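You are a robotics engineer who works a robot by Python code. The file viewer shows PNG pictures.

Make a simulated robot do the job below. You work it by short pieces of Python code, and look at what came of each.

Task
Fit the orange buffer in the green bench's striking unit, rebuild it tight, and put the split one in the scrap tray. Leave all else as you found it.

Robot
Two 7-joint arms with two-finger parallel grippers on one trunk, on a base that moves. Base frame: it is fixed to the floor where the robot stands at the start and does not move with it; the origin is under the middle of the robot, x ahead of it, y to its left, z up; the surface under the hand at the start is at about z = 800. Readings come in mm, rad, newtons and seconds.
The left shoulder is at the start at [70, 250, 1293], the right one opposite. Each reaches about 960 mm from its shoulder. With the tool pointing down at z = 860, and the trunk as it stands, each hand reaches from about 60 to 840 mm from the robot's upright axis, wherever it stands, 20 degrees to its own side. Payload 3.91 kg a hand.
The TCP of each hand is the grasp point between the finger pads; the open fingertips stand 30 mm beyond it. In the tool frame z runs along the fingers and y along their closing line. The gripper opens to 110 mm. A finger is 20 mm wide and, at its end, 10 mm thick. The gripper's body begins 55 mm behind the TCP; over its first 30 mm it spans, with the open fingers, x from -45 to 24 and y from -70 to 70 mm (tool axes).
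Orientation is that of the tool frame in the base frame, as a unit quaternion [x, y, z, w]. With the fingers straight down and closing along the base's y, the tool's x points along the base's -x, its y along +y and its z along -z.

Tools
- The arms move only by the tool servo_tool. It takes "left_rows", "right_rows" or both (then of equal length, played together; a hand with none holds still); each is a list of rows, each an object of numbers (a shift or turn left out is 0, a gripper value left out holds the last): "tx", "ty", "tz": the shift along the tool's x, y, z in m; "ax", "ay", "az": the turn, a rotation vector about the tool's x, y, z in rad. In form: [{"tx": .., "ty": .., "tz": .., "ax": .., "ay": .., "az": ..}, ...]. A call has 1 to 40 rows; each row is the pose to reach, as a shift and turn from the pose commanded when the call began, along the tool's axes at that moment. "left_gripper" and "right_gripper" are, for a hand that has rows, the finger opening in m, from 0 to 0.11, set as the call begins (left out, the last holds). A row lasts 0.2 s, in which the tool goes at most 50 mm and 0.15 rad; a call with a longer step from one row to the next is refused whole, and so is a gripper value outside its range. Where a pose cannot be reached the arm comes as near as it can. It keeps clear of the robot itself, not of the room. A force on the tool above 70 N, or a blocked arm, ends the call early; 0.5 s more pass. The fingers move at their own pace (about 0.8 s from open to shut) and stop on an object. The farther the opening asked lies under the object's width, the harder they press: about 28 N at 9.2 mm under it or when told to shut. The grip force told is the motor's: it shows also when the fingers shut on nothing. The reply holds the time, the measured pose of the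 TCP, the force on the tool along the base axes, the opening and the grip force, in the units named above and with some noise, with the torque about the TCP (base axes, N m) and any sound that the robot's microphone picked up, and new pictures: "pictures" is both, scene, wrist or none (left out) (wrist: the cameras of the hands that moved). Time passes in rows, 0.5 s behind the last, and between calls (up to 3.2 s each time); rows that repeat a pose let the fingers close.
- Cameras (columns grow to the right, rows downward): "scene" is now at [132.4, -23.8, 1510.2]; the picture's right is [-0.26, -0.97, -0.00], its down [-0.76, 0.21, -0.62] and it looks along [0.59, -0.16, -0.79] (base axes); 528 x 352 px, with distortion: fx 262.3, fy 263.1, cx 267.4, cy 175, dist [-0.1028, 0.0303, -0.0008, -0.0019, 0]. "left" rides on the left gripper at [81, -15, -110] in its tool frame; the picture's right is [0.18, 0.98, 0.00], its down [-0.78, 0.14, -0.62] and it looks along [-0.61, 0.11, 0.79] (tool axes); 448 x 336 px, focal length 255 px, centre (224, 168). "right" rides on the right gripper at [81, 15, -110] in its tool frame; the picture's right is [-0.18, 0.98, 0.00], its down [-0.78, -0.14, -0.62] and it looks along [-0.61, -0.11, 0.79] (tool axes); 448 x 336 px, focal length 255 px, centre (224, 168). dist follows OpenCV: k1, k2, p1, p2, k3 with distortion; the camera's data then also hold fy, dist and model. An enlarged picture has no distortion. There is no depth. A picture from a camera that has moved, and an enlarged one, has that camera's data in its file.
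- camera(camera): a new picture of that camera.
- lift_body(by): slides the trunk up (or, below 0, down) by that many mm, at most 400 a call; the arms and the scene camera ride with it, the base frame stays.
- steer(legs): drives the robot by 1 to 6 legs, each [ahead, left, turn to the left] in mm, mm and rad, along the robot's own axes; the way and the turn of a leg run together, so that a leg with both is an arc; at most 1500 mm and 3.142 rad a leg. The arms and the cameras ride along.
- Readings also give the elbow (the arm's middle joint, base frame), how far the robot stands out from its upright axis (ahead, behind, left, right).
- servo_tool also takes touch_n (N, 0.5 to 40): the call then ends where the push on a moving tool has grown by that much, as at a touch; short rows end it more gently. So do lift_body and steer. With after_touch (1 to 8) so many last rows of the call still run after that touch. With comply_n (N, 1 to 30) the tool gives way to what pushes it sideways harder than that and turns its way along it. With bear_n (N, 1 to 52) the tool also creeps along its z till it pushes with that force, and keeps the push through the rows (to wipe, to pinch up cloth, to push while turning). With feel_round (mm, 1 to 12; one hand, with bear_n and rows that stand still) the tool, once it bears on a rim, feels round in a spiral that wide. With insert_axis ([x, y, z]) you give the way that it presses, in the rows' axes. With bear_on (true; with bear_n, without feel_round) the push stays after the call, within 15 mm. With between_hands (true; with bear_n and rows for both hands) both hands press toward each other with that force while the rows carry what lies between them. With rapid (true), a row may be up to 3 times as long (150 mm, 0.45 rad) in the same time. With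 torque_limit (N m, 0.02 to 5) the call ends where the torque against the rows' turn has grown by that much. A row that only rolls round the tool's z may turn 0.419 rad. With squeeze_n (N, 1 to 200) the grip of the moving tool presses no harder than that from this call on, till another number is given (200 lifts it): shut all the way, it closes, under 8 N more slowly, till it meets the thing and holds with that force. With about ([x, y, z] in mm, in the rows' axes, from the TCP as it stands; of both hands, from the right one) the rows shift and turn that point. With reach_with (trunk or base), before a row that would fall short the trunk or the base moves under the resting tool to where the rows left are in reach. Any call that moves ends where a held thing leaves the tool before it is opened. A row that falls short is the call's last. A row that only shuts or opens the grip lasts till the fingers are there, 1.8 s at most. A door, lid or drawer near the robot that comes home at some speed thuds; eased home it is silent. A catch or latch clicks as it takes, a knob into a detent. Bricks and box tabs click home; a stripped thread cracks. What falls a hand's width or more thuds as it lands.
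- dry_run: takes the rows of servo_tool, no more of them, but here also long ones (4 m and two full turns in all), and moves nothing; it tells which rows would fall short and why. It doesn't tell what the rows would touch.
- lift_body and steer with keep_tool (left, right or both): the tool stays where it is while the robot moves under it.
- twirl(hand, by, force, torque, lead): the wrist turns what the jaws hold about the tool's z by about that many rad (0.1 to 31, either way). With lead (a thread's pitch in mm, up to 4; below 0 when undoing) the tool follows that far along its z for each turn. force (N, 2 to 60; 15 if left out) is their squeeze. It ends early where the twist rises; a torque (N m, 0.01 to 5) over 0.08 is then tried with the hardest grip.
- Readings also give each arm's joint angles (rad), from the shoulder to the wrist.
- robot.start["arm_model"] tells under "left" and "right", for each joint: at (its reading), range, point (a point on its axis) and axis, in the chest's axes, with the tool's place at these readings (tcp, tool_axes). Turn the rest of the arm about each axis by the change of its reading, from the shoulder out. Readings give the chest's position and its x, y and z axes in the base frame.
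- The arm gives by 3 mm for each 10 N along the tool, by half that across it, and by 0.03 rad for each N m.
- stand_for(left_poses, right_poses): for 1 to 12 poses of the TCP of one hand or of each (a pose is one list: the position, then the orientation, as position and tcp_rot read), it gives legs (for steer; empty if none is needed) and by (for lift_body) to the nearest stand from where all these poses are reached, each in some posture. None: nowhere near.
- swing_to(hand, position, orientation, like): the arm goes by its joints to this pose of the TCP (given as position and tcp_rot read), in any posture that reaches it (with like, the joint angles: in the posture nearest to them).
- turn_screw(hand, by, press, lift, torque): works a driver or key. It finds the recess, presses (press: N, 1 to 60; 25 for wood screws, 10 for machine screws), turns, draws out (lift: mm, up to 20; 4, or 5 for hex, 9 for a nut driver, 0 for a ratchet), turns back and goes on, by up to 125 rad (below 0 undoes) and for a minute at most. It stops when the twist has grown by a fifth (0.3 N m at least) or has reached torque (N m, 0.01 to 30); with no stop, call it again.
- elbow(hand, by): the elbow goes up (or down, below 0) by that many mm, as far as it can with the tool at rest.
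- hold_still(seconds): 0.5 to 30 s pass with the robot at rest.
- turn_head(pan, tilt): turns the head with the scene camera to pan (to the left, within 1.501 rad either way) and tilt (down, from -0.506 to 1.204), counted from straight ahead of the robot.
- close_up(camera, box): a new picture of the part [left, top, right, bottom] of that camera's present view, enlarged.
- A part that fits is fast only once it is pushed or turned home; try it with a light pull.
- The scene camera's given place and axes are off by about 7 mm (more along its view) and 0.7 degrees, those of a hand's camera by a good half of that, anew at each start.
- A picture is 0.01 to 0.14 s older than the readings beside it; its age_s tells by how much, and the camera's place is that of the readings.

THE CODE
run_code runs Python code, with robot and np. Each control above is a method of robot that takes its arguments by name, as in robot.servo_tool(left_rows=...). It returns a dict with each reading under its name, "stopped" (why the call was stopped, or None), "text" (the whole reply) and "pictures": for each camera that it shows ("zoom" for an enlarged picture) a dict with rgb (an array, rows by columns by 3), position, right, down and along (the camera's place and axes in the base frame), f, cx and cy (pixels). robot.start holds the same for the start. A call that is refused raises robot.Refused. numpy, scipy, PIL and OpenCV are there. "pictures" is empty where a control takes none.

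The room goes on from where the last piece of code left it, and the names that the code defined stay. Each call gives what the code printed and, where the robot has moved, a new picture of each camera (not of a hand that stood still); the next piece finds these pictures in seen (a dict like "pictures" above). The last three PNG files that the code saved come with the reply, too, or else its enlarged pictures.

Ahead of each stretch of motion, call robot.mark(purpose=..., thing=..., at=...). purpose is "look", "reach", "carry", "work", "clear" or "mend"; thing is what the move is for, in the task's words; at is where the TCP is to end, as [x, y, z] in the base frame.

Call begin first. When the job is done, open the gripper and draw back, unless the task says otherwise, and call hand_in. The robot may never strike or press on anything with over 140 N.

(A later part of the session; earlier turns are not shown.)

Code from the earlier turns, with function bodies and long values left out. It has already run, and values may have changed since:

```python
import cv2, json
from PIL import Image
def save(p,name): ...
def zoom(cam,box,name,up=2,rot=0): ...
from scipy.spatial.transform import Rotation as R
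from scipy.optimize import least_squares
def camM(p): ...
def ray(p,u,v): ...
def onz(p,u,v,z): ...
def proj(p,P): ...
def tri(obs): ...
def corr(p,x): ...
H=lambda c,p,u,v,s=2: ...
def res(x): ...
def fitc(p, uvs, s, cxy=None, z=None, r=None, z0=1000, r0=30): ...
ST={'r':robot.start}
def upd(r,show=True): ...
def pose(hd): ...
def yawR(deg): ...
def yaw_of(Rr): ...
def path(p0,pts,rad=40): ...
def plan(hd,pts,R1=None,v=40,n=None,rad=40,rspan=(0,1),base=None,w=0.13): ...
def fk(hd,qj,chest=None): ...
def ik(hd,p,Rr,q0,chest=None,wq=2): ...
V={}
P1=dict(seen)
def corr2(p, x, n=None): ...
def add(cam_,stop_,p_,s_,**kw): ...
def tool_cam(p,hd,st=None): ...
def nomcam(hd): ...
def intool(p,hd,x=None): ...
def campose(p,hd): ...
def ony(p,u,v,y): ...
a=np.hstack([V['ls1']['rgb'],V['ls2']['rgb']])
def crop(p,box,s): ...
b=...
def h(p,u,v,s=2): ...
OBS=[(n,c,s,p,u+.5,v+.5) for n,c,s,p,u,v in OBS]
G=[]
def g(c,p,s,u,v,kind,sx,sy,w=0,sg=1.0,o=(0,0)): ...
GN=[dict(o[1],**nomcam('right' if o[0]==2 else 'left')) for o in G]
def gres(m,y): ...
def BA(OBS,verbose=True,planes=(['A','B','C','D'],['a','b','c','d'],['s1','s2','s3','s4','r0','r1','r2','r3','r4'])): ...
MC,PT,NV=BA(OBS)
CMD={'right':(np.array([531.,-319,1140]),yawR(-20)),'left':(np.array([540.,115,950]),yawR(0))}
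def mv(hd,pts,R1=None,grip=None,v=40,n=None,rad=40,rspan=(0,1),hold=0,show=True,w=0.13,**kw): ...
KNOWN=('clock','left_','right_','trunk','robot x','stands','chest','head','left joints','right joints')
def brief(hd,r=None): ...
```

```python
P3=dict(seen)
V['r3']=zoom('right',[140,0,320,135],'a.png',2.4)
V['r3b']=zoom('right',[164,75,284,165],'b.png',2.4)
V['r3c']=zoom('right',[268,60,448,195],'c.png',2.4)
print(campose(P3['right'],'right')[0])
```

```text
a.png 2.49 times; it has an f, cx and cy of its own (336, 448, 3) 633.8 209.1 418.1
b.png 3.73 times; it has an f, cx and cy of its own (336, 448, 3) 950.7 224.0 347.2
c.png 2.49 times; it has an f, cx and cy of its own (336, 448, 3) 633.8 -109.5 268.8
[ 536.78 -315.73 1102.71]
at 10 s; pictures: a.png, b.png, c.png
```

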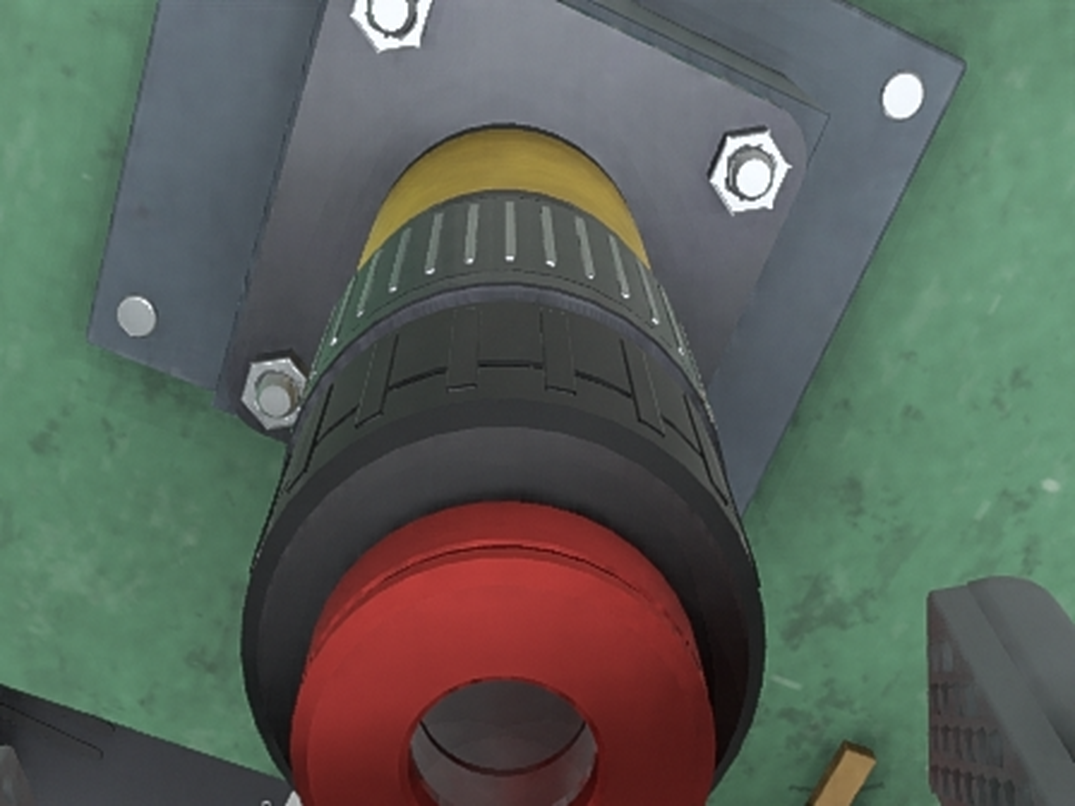

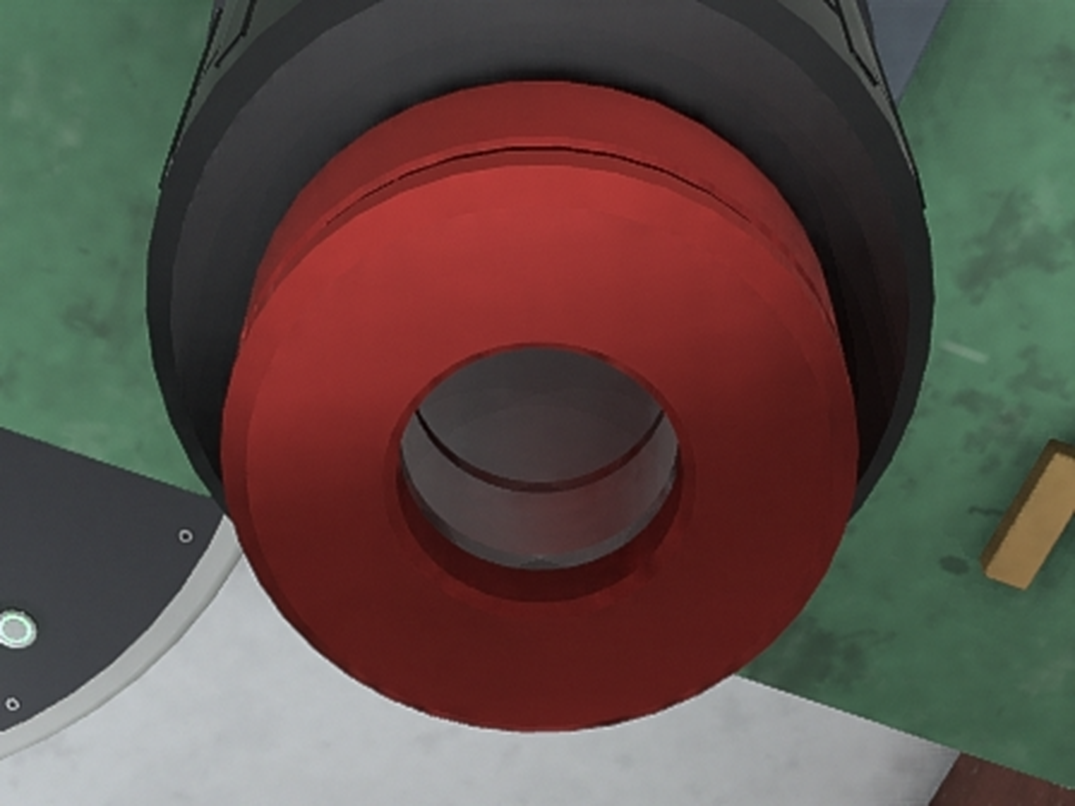

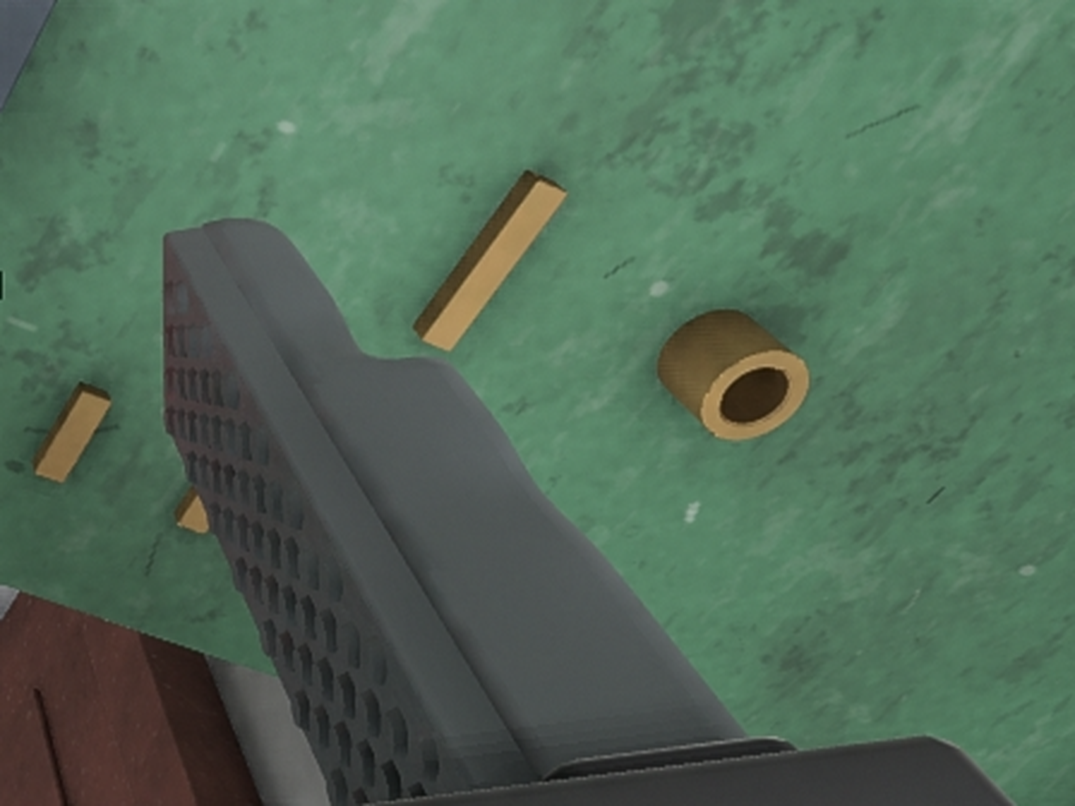

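```python
add(2,3,V['r3'],2.4,A=(390,10),D=(753,178),B=(273,398),d=(902,96),b=(137,316))
add(2,3,V['r3b'],2.4,cap=(540,479))
add(2,3,V['r3c'],2.4,tube=(754,395),r0=(494,264),r1=(73,437))
MC,PT,NV=BA(OBS)
for k,v in NV.items(): print(k,v[:3],np.degrees(v[3:]))
AX=(PT['A']+PT['B']+PT['C']+PT['D']+4*PT['cap'])[:2]/8; print(AX)
def cc(p,c,stop=None): return corr2(p,MC[c],NV.get((c,stop)))
def rings(p,specs,name,s=2.4,c=None):
    im=cv2.resize(np.ascontiguousarray(p['rgb']).astype(np.uint8),None,fx=s,fy=s,interpolation=cv2.INTER_LANCZOS4)
    t=np.linspace(0,2*np.pi,72,endpoint=False)
    for sp in specs:
        z,r_=sp[:2]; c_=sp[2] if len(sp)>2 else (AX if c is None else c)
        uv=proj(p,np.c_[c_[0]+r_*np.cos(t),c_[1]+r_*np.sin(t),np.full(72,z)])*s-.5
        for u,v in uv: cv2.circle(im,(int(round(u)),int(round(v))),1,(0,255,255),-1)
    Image.fromarray(im).save(name)
V['s3']=robot.close_up(camera='scene',box=[258,150,318,215])['pictures']['zoom']
rings(cc(V['s3'],0,2),[(1082.6,20),(1062,28),(1028,28),(1022,29),(968,29),(957,27.5),(896,27)],'a.png',3)
rings(cc(V['r3'],2,3),[(1082.6,20),(1062,28),(1028,28),(1022,29),(968,29),(896,27)],'b.png')
```

```text
cost 49.98318500068339 156
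[[-0.06 -1.58 -2.04  0.51  0.3   0.71]
 [ 3.25  1.15  0.62 -0.28  0.02  0.27]
 [ 2.67  5.87 10.37  0.27 -0.14  0.05]]
base [ 0.79  0.43 -0.  ] grip [  9.62   0.72  24.54  23.51  45.82  25.13 -69.24] [0.08 0.18 1.51 0.34 0.34 0.19 1.48]
[ 0.24  0.28  0.14  0.14 -0.3   1.08 -0.27 -0.12  0.22 -0.07  0.35  0.89 -0.18 -0.17 -0.05 -0.09  0.06 -1.19 -0.51 -0.62 -0.38 -0.35 -0.1  -0.65 -0.43 -1.1
  0.02 -0.69 -0.04 -0.23  0.03  0.36  0.11  0.36  0.25  0.16 -0.08 -0.9  -0.22  0.24  0.28  0.68]
A [ 568.88 -277.95  896.74] [0.44 0.38 1.67]
B [ 499.96 -287.64  896.72] [0.41 0.38 1.66]
C [ 509.66 -356.9   896.61] [0.43 0.4  1.66]
D [ 578.6  -347.27  896.66] [0.46 0.43 1.68]
a [ 582.07 -236.83  817.36] [0.53 0.44 1.78]
b [ 475.49 -252.11  817.17] [0.46 0.43 1.77]
buf [554.94 124.83 820.86] [1.08 0.69 2.54]
c [ 496.64 -398.04  817.19] [0.49 0.47 1.76]
cap [ 539.06 -317.42 1081.55] [0.35 0.33 1.54]
d [ 603.11 -382.95  817.44] [0.53 0.49 1.78]
r0 [ 552.8  -547.84  814.44] [0.64 0.77 1.84]
r1 [ 452.09 -481.09  814.36] [0.59 0.64 1.83]
r2 [ 459.08 -530.39  814.55] [0.71 0.77 1.85]
r3 [ 466.21 -579.38  814.53] [0.83 0.9  1.86]
r4 [ 473.26 -628.64  814.54] [0.88 0.99 1.86]
s1 [512.72   0.11 814.59] [0.77 0.74 1.86]
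s2 [499.74  89.86 814.51] [0.82 0.87 1.86]
s3 [480.1  202.57 814.62] [0.91 1.08 1.86]
s4 [411.02 192.82 814.5 ] [0.84 1.07 1.85]
span [ 506.97 -115.39  816.1 ] [0.95 0.58 2.67]
tube [ 563.34 -625.6   834.25] [0.72 1.11 2.05]
(0, 0) [-0.13 -0.02  0.08] [-0.02 -0.   -0.03]
(0, 1) [ 0.12 -0.08 -0.03] [-0.   -0.02 -0.01]
(0, 2) [ 0.01  0.09 -0.02] [0.02 0.   0.02]
(1, 0) [ 0.46  0.06 -0.34] [ 0.   -0.1  -0.03]
(1, 1) [ 0.72 -0.16  0.34] [-0.03 -0.05  0.03]
(1, 2) [-0.38 -0.01 -0.15] [-0.    0.05  0.  ]
(2, 0) [-0.31 -0.03  0.07] [-0.1   0.04  0.1 ]
(2, 1) [-0.09  0.13 -0.06] [0.06 0.03 0.02]
(2, 2) [-0.17  0.    0.02] [-0.    0.02 -0.01]
(2, 3) [-0.24  0.    0.09] [ 0.05  0.03 -0.06]
[ 539.17 -317.43]
at 10 s; pictures: a.png, b.png
```

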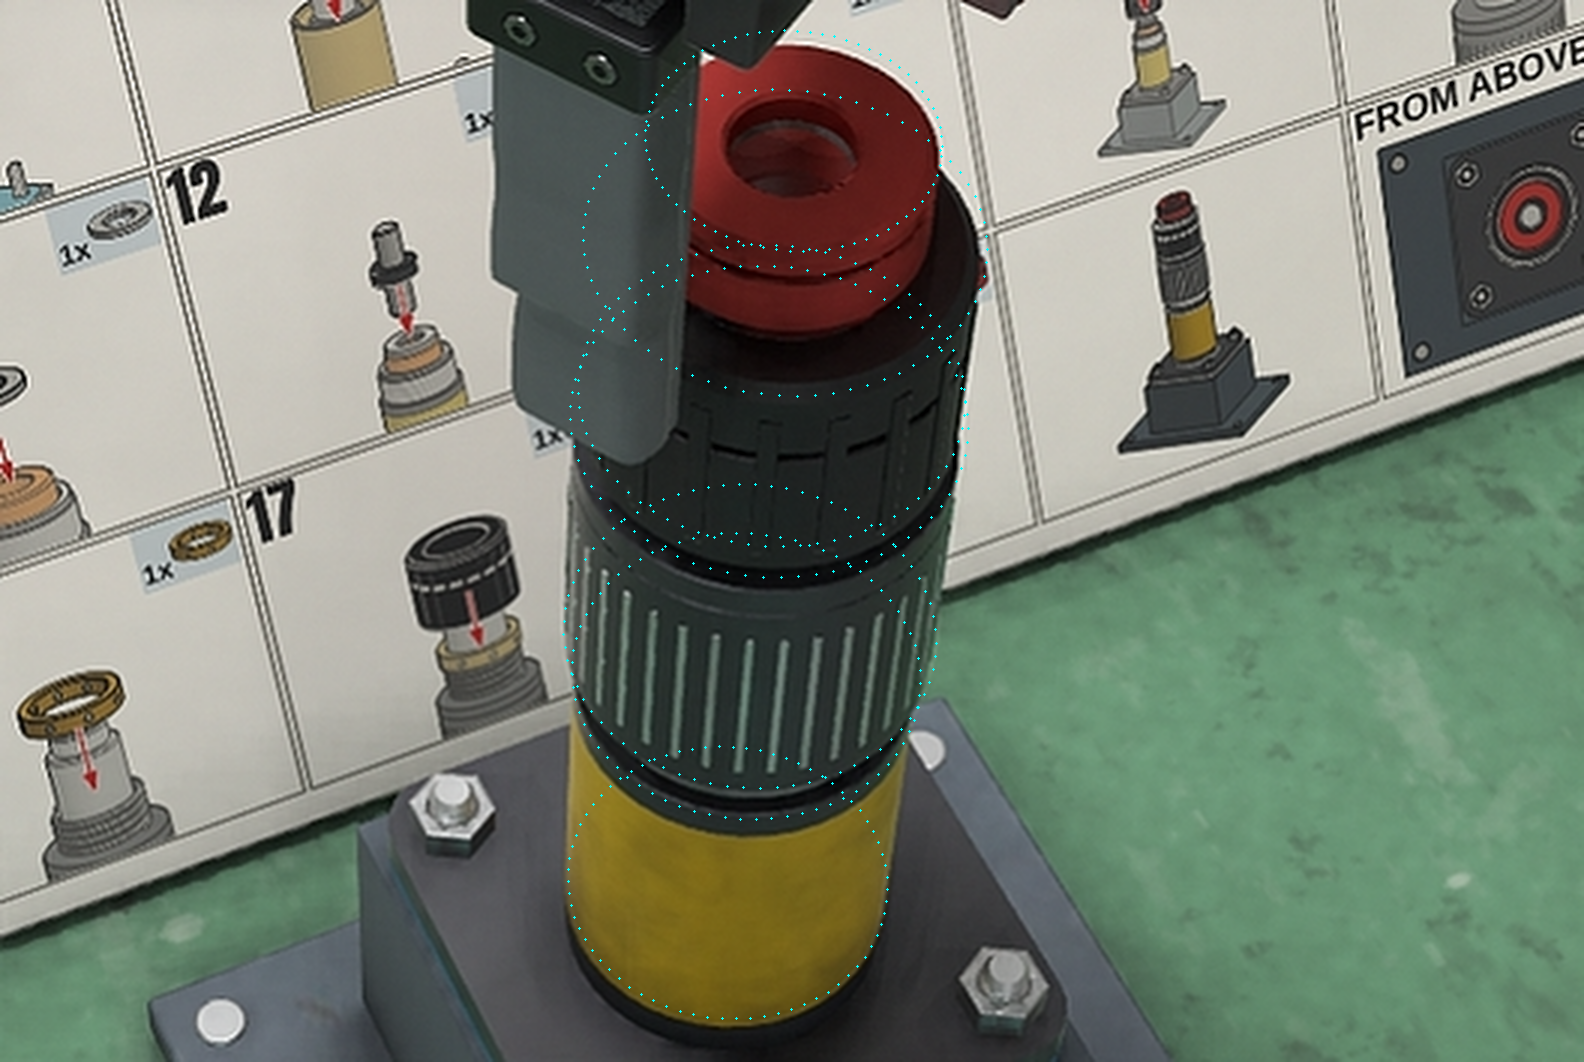

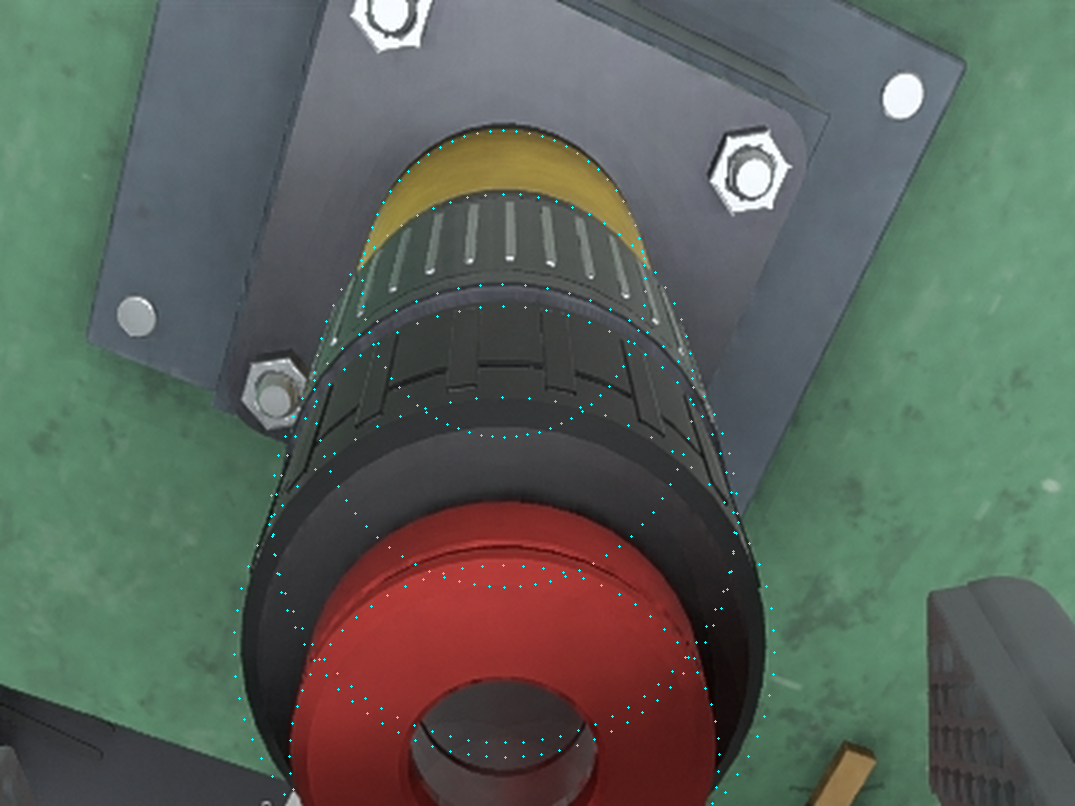

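```python
pp=intool(V['rs2'],'right'); o,d=ray(*h(pp,500,250,2.4)); print('rail edge',o+d*(23.5-o[0])/d[0])
robot.mark(purpose='reach',thing='striking unit nose',at=[539.2,-317.8,1029])
r=mv('right',[(539.2,-318.2,1085),(539.2,-318.2,1045)],grip=72,v=25,rad=10)
r=mv('right',[(539.2,-318.2,1028)],v=8,touch_n=5)
V['r4']=zoom('right',[100,20,340,200],'a.png',2.4); print(campose(V['r4'],'right')[0])
V['s4']=zoom('scene',[258,150,318,215],'b.png',2)
```

```text
rail edge [ 23.5   39.41 -61.16]
right t 11.1 p [ 538.  -318.2 1046.3] yaw -139.9 lean [ 0.04 -0.11] F [-0.6, -0.3, 0.2] T [-0.01, -0.04, -0.02] w 72.1 gf 0.0 j [1.267, 0.77, -1.356, 2.066, -1.766, 1.672, 0.564] el [402.7, -663.9, 1203.2]
right t 12.2 p [ 537.1 -317.  1030.7] yaw -139.9 lean [ 0.04 -0.11] F [0.1, 1.1, -0.5] T [0.03, 0.02, 0.0] w 72.1 gf 0.1 j [1.241, 0.768, -1.372, 2.059, -1.798, 1.649, 0.559] el [401.2, -660.5, 1197.4]
a.png 1.87 times; it has an f, cx and cy of its own (336, 448, 3) 475.3 231.5 276.3
[ 539.19 -315.18 1030.51]
b.png 5.43 times; it has an f, cx and cy of its own (354, 528, 3) 1425.4 150.9 135.8
at 12 s; pictures: scene, right, a.png, b.png
```

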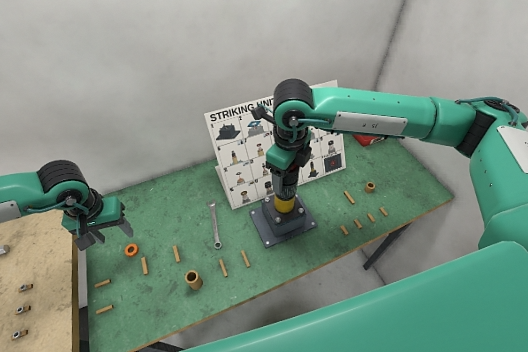

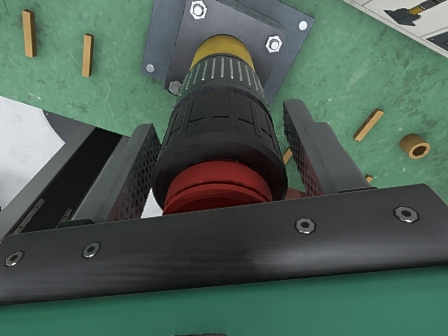

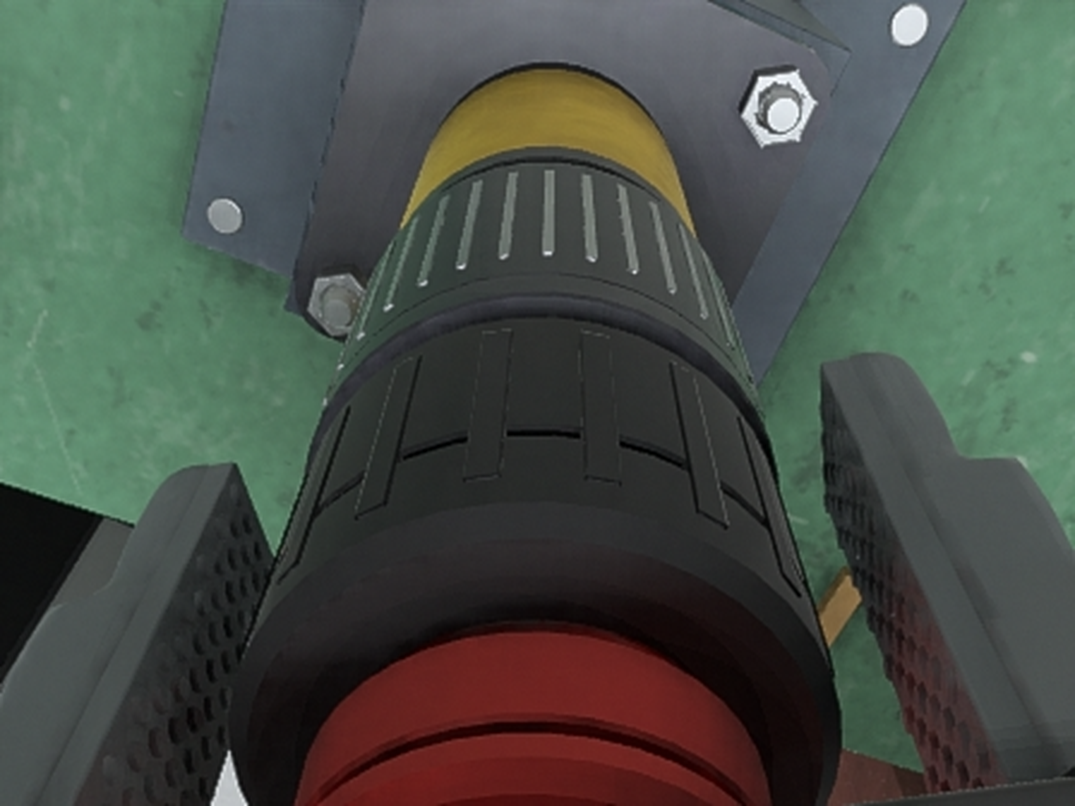

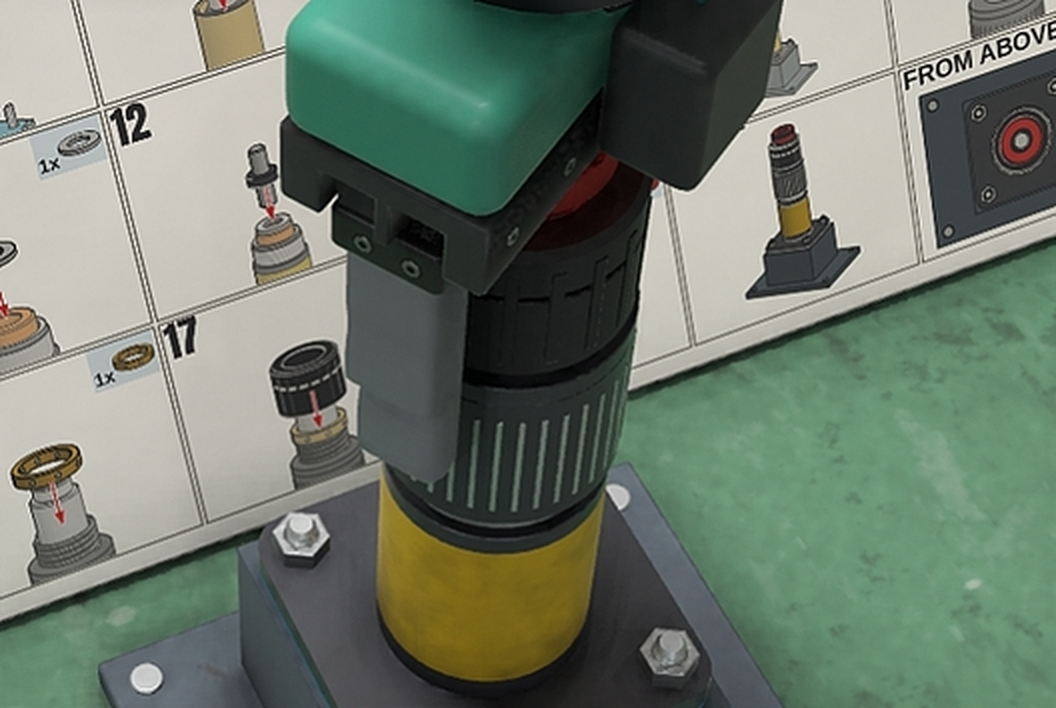

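```python
def locate(p,hd,s,obs,verbose=True):
    # TCP pose from known points in the picture; obs: name->(u,v)
    c=2 if hd=='right' else 1; P_,R_=campose(p,hd); n=intool(p,hd)
    def cam(x):
        Rr=R.from_rotvec(x[3:])*R_; q=dict(n); q['position']=P_+x[:3]+Rr.apply(n['position'])
        for k in('right','down','along'): q[k]=Rr.apply(n[k])
        return q,Rr
    def f(x):
        q,_=cam(x); r=list(x/[1,1,1,.0012,.0012,.0012])
        for k,(u,v) in obs.items(): r+=list((proj(q,PT[k])[0]-h(p,u,v,s)[1:])/0.4)
        return r
    so=least_squares(f,np.zeros(6),x_scale=[1,1,1,.001,.001,.001]); q,Rr=cam(so.x)
    if verbose: print('TCP',P_+so.x[:3],'lean',np.degrees(Rr.apply([0,0,1])[:2]),'cost %.1f'%so.cost,'vs cmd',P_+so.x[:3]-CMD[hd][0])
    return P_+so.x[:3],Rr,q
p_,R_,q=locate(V['r4'],'right',2.4,dict(D=(783,113),B=(337,308),d=(909,24),b=(224,216)))
rings(q,[(1061,27.5),(1028,27.5),(1022,29),(968,29),(896,27)],'a.png')
```

```text
TCP [ 537.65 -317.22 1030.82] lean [0.09 0.12] cost 5.6 vs cmd [-1.55  0.98  2.82]
at 12 s; pictures: a.png
```

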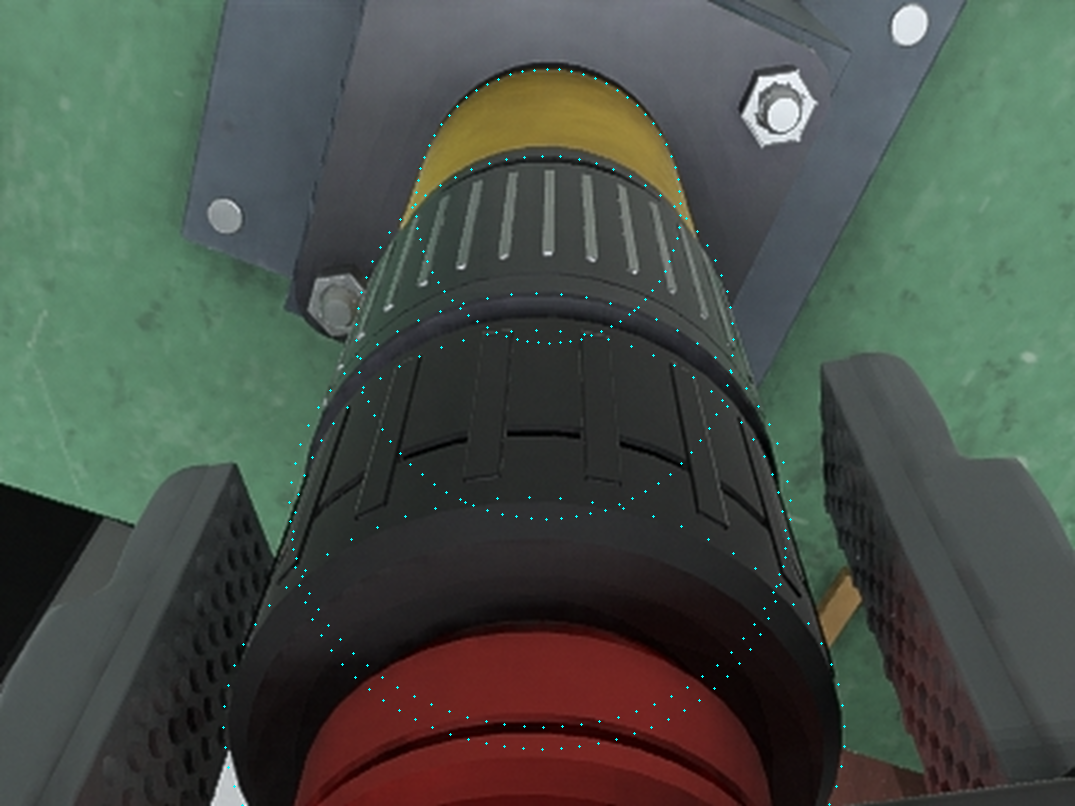

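```python
CMD['right']=(np.array([537.7,-317.2,1030.8]),CMD['right'][1])
r=mv('right',[(539.2,-317.4,1026.5)],n=2,grip=66,touch_n=6)
robot.mark(purpose='work',thing='striking unit nose',at=[539.2,-317.4,1026.5])
r=upd(robot.servo_tool(right_rows=[{}]*3,right_gripper=0.0),False); brief('right')
V['r5']=zoom('right',[100,20,340,200],'a.png',2.4)
```

```text
right t 13.1 p [ 539.  -318.  1025.5] yaw -140.0 lean [-0.15  0.07] F [-0.1, -0.1, -0.4] T [-0.01, 0.01, -0.01] w 65.9 gf 0.0 j [1.236, 0.768, -1.375, 2.053, -1.805, 1.644, 0.553] el [400.3, -662.8, 1197.2]
right t 14.1 p [ 539.  -318.1 1025.6] yaw -139.9 lean [0.07 0.15] F [0.7, 1.7, 0.0] T [0.03, 0.06, 0.06] w 56.5 gf 28.0 j [1.234, 0.77, -1.374, 2.054, -1.805, 1.641, 0.55] el [400.7, -660.9, 1194.2]
   > left_mean force: [0.04, 0.1, 0.06]
   > right_mean force: [0.23, 1.07, -0.16]
a.png 1.87 times; it has an f, cx and cy of its own (336, 448, 3) 475.3 231.5 276.3
at 14 s; pictures: scene, right, a.png
```

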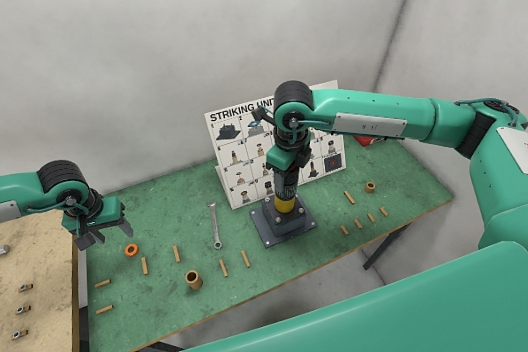

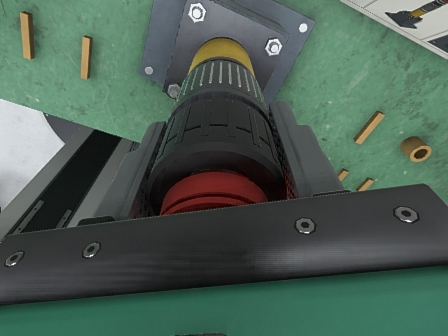

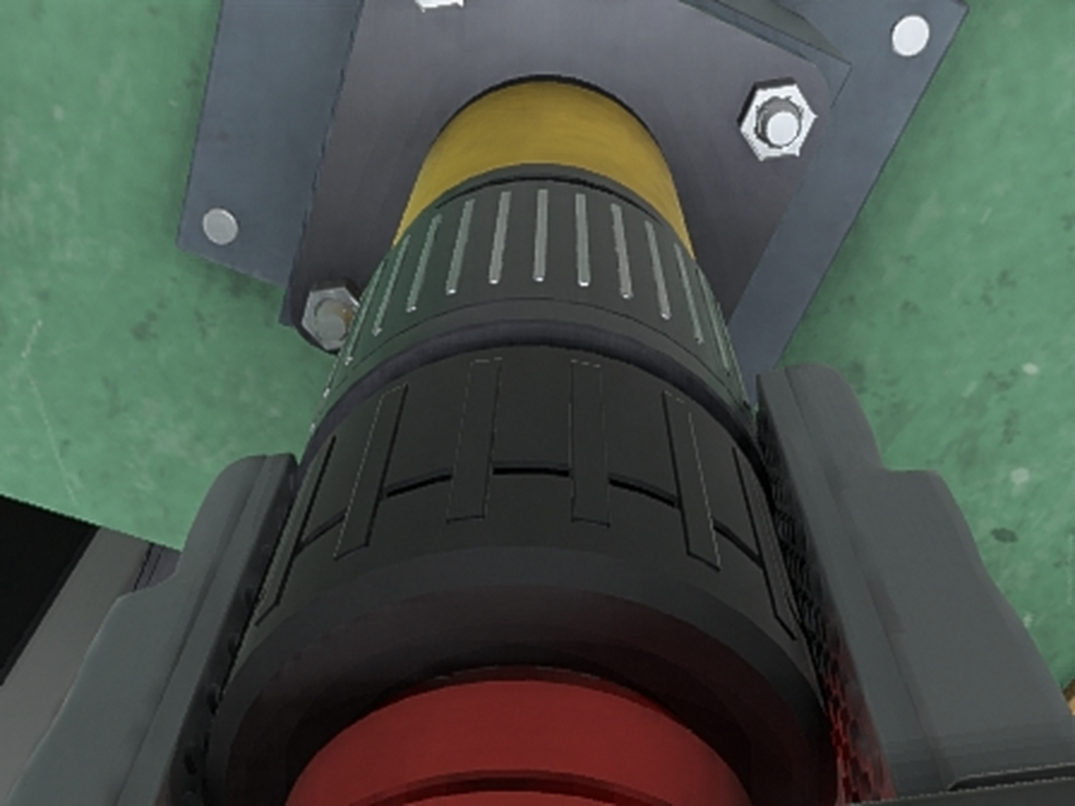

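```python
robot.mark(purpose='work',thing='striking unit nose',at=[539.2,-317.4,1026.7])
r=mv('right',[(539.2,-317.4,1026.7)],yawR(-115),n=8,torque_limit=1.5)
V['r6']=zoom('right',[100,20,340,200],'a.png',2.4)
```

```text
right t 16.1 p [ 538.9 -317.9 1025.7] yaw -114.9 lean [-0.06  0.1 ] F [0.2, 0.6, 0.4] T [0.05, -0.03, -0.1] w 56.5 gf 28.5 j [1.253, 0.771, -1.396, 2.053, -1.796, 1.627, 0.12] el [400.8, -663.8, 1198.7]
a.png 1.87 times; it has an f, cx and cy of its own (336, 448, 3) 475.3 231.5 276.3
at 16 s; pictures: scene, right, a.png
```

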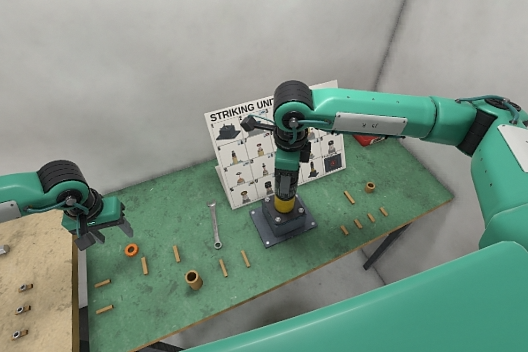

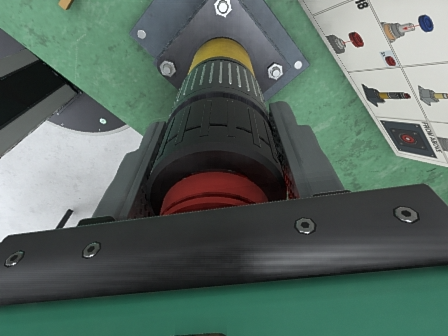

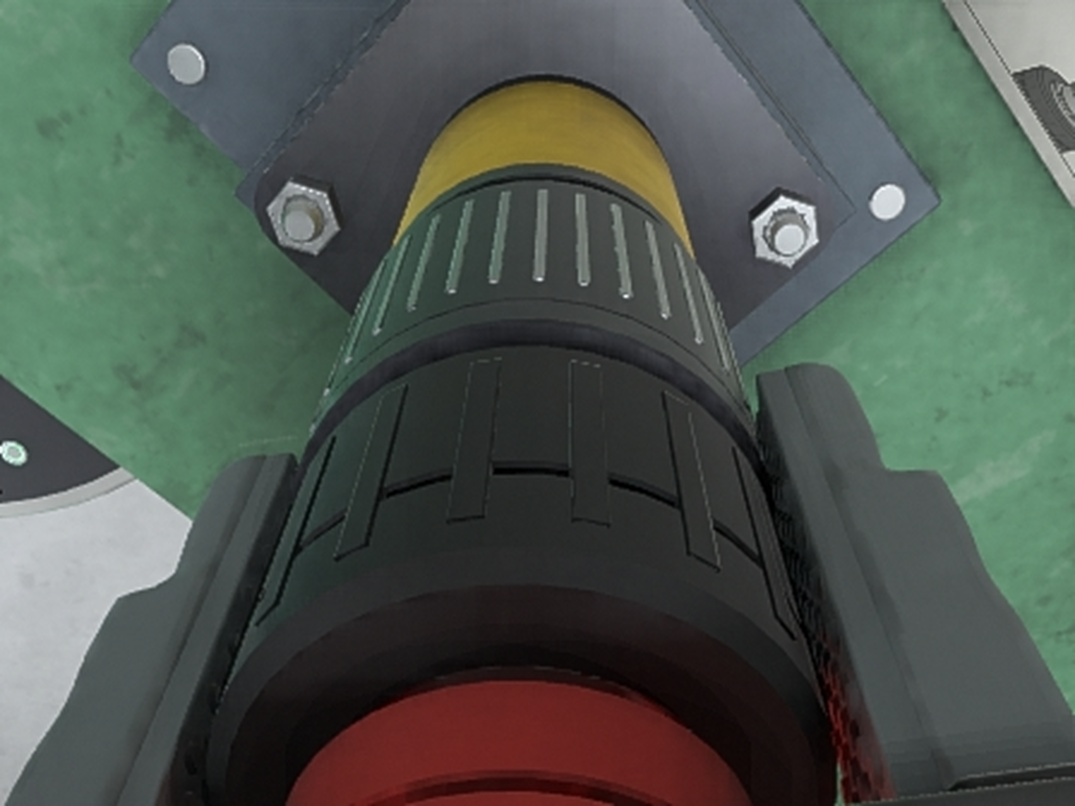

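```python
def roll(hd,deg,step=0.3,hold=0,show=True,**kw):
    # deg: yaw change seen from above (+ = anticlockwise)
    n=int(np.ceil(abs(np.radians(deg))/step*1.33)); t=np.arange(1,n+1)/n; a=.25
    u=np.where(t<a,t*t/(2*a),np.where(t>1-a,1-a-(1-t)**2/(2*a),t-a/2))/(1-a)
    rows=[dict(az=float(-np.radians(deg)*k)) for k in u]; rows+=[rows[-1]]*hold
    r=upd(robot.servo_tool(**{hd+'_rows':rows},**kw),False)
    if r['stopped']: print('STOPPED',r['stopped']); CMD[hd]=(CMD[hd][0],yawR(yaw_of(pose(hd)[1])))
    else: CMD[hd]=(CMD[hd][0],R.from_euler('z',deg,degrees=True)*CMD[hd][1])
    if show: brief(hd,r)
    return r
r=roll('right',160,hold=2,torque_limit=1.0)
V['r7']=zoom('right',[100,20,340,200],'a.png',2.4)
V['s7']=zoom('scene',[265,175,305,215],'b.png',2)
```

```text
right t 19.1 p [ 537.7 -318.3 1027.8] yaw 45.3 lean [-0.06 -0.15] F [-3.7, -0.4, 0.9] T [-0.02, -0.08, -0.04] w 56.5 gf 27.9 j [1.384, 0.778, -1.557, 2.053, -1.745, 1.531, -2.655] el [406.9, -665.0, 1237.7]
   > left_mean force: [-0.49, -0.09, -0.17]
   > right_mean force: [-3.42, 0.06, 1.81]
a.png 1.87 times; it has an f, cx and cy of its own (336, 448, 3) 475.3 231.5 276.3
b.png 8.84 times; it has an f, cx and cy of its own (354, 528, 3) 2318.8 107.3 -0.1
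at 19 s; pictures: scene, right, a.png, b.png
```

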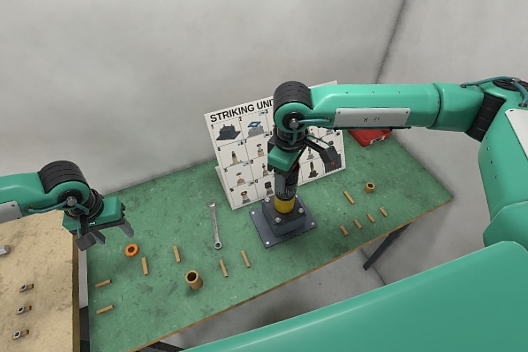

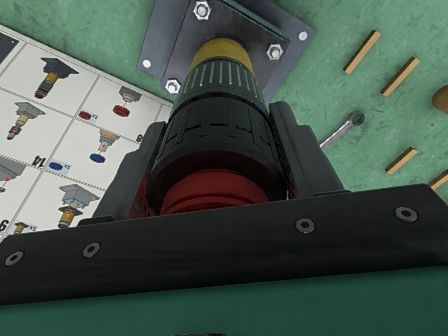

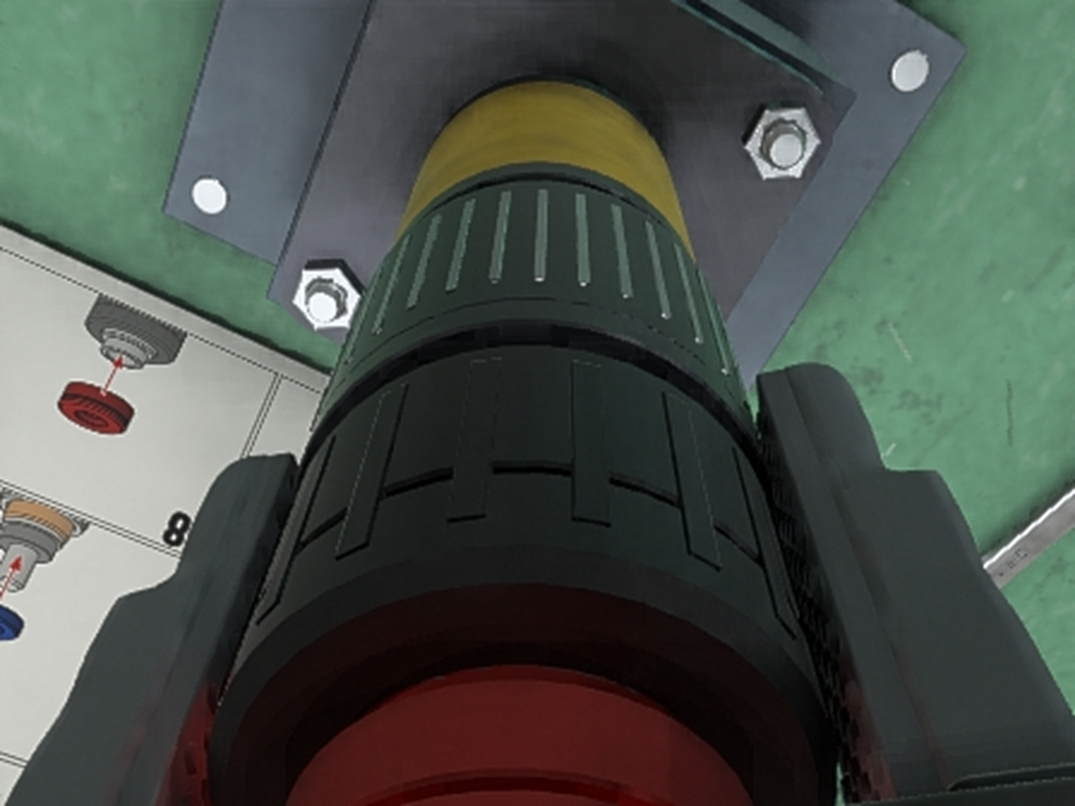

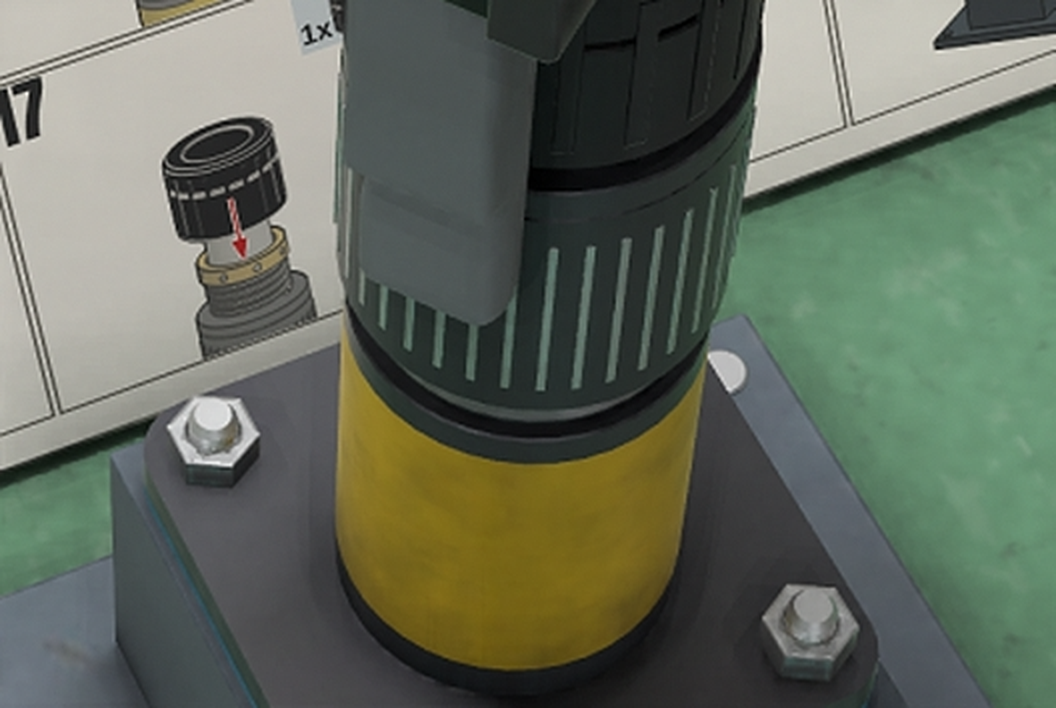

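```python
robot.mark(purpose='work',thing='striking unit nose',at=[539,-317.4,1030])
r=upd(robot.twirl(hand='right',by=-12.5,force=30,lead=-1.5),False); brief('right')
V['r8']=zoom('right',[100,20,340,200],'a.png',2.4)
V['s8']=zoom('scene',[265,175,305,215],'b.png',2)
```

```text
right t 72.1 p [ 538.4 -316.7 1029.4] yaw 40.7 lean [-0.31  0.5 ] F [-0.7, -0.4, 0.1] T [-0.02, 0.0, -0.01] w 71.4 gf 0.0 j [1.264, 0.777, -1.398, 2.054, -1.78, 1.623, -2.599] el [403.3, -665.3, 1202.7]
   > left_mean force: [0.03, 0.02, -0.08]
   > right_mean force: [-0.08, 0.27, -0.23]
   > fingers rolled: -12.497
   > strokes: 5
a.png 1.87 times; it has an f, cx and cy of its own (336, 448, 3) 475.3 231.5 276.3
b.png 8.84 times; it has an f, cx and cy of its own (354, 528, 3) 2318.8 107.3 -0.1
at 72 s; pictures: scene, right, a.png, b.png
```

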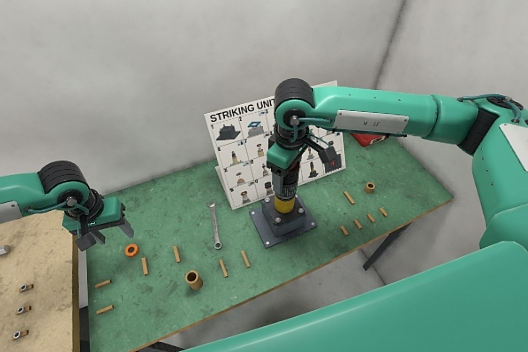

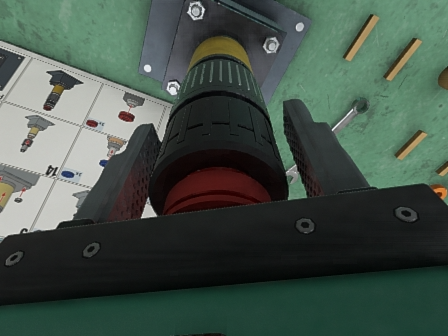

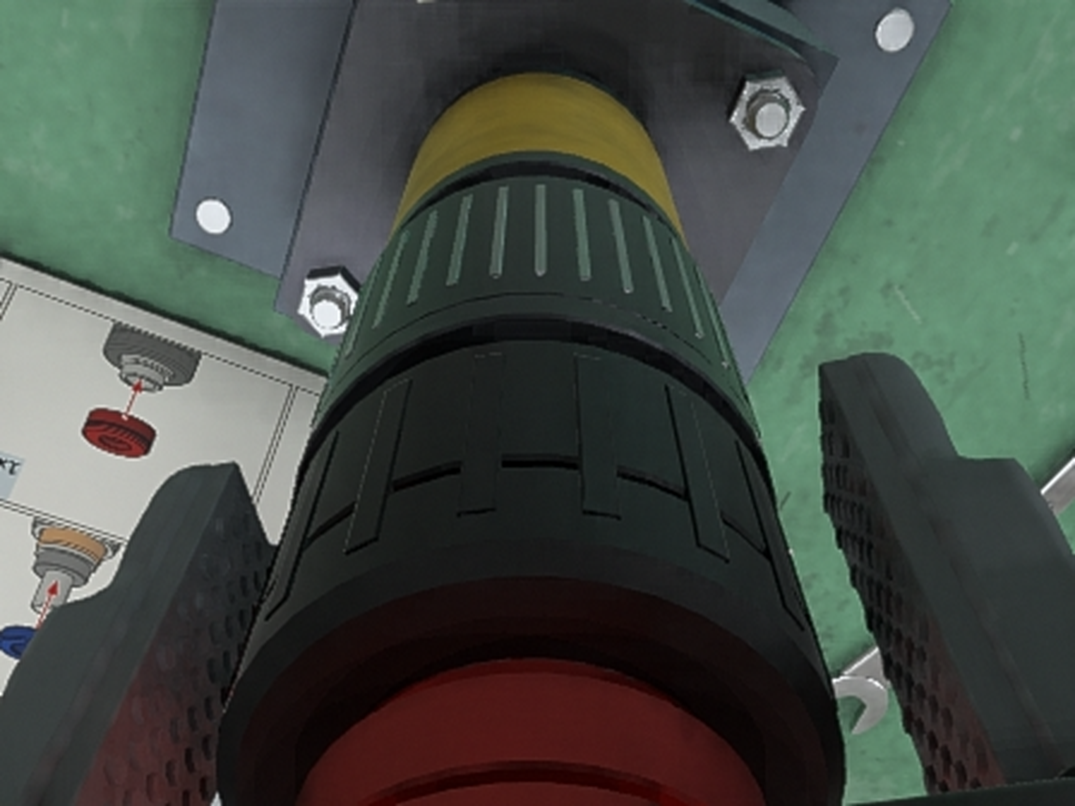

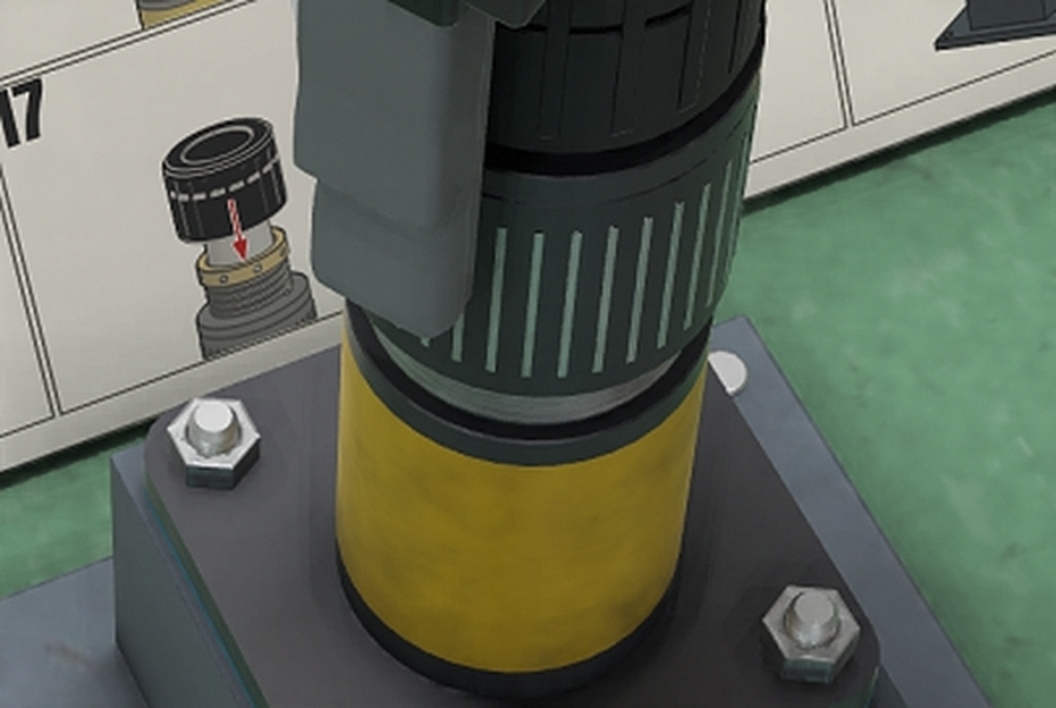

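```python
p_,R_,q=locate(V['r7'],'right',2.4,dict(B=(785,148),D=(322,305),b=(910,70),d=(210,196)))
p_,R_,q=locate(V['r8'],'right',2.4,dict(B=(771,120),D=(325,312),b=(895,31),d=(213,217)))
print(np.degrees(campose(V['r8'],'right')[1].apply([0,0,1])[:2]))
print(ST['r']['text'])
rings(q,[(1061+4,27.5),(1028+4,27.5),(1022+4,29),(968+4,29),(896,27)],'a.png')
```

```text
TCP [ 539.15 -317.62 1027.34] lean [-0.08 -0.27] cost 4.9 vs cmd [-0.05 -0.22  0.64]
TCP [ 539.41 -317.74 1031.03] lean [-0.29  0.47] cost 3.1 vs cmd [ 0.21 -0.34  4.33]
[-0.26  0.52]
clock: 72.1
left_position: [538.8, 116.5, 948.9]
left_tcp_rot: [0.0, 1.0, 0.0, 0.001]
left_wrist_force: [-0.3, 0.0, 0.1]
left_mean force: [0.03, 0.02, -0.08]
left_ft_torque: [0.0, -0.02, -0.01]
left_grip_width: 60.0
left_grip_force: 0.1
left_joint angles: [1.581, 0.939, -2.012, 2.014, -1.766, 1.175, -2.028]
left_elbow: [365.7, 413.2, 1285.4]
right_position: [538.4, -316.7, 1029.4]
right_tcp_rot: [-0.348, 0.938, 0.005, -0.001]
right_wrist_force: [-0.7, -0.4, 0.1]
right_mean force: [-0.08, 0.27, -0.23]
right_ft_torque: [-0.02, 0.0, -0.01]
right_grip_width: 71.4
right_grip_force: 0.0
right_joint angles: [1.264, 0.777, -1.398, 2.054, -1.78, 1.623, -2.599]
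right_elbow: [403.3, -665.3, 1202.7]
trunk travel left (down, up): [-727.0, 213.0]
robot x, y, heading: [45.6, -147.4, 0.0]
stands out: [549.0, 290.0, 643.0, 590.0]
chest position: [49.7, -148.8, 1292.1]
chest axes: [[1.0, 0.0003, -0.0037], [-0.0003, 1.0, -0.0003], [0.0037, 0.0003, 1.0]]
head pan, tilt: [-0.262, 0.904]
fingers rolled: -12.497
strokes: 5
at 72 s; pictures: a.png
```

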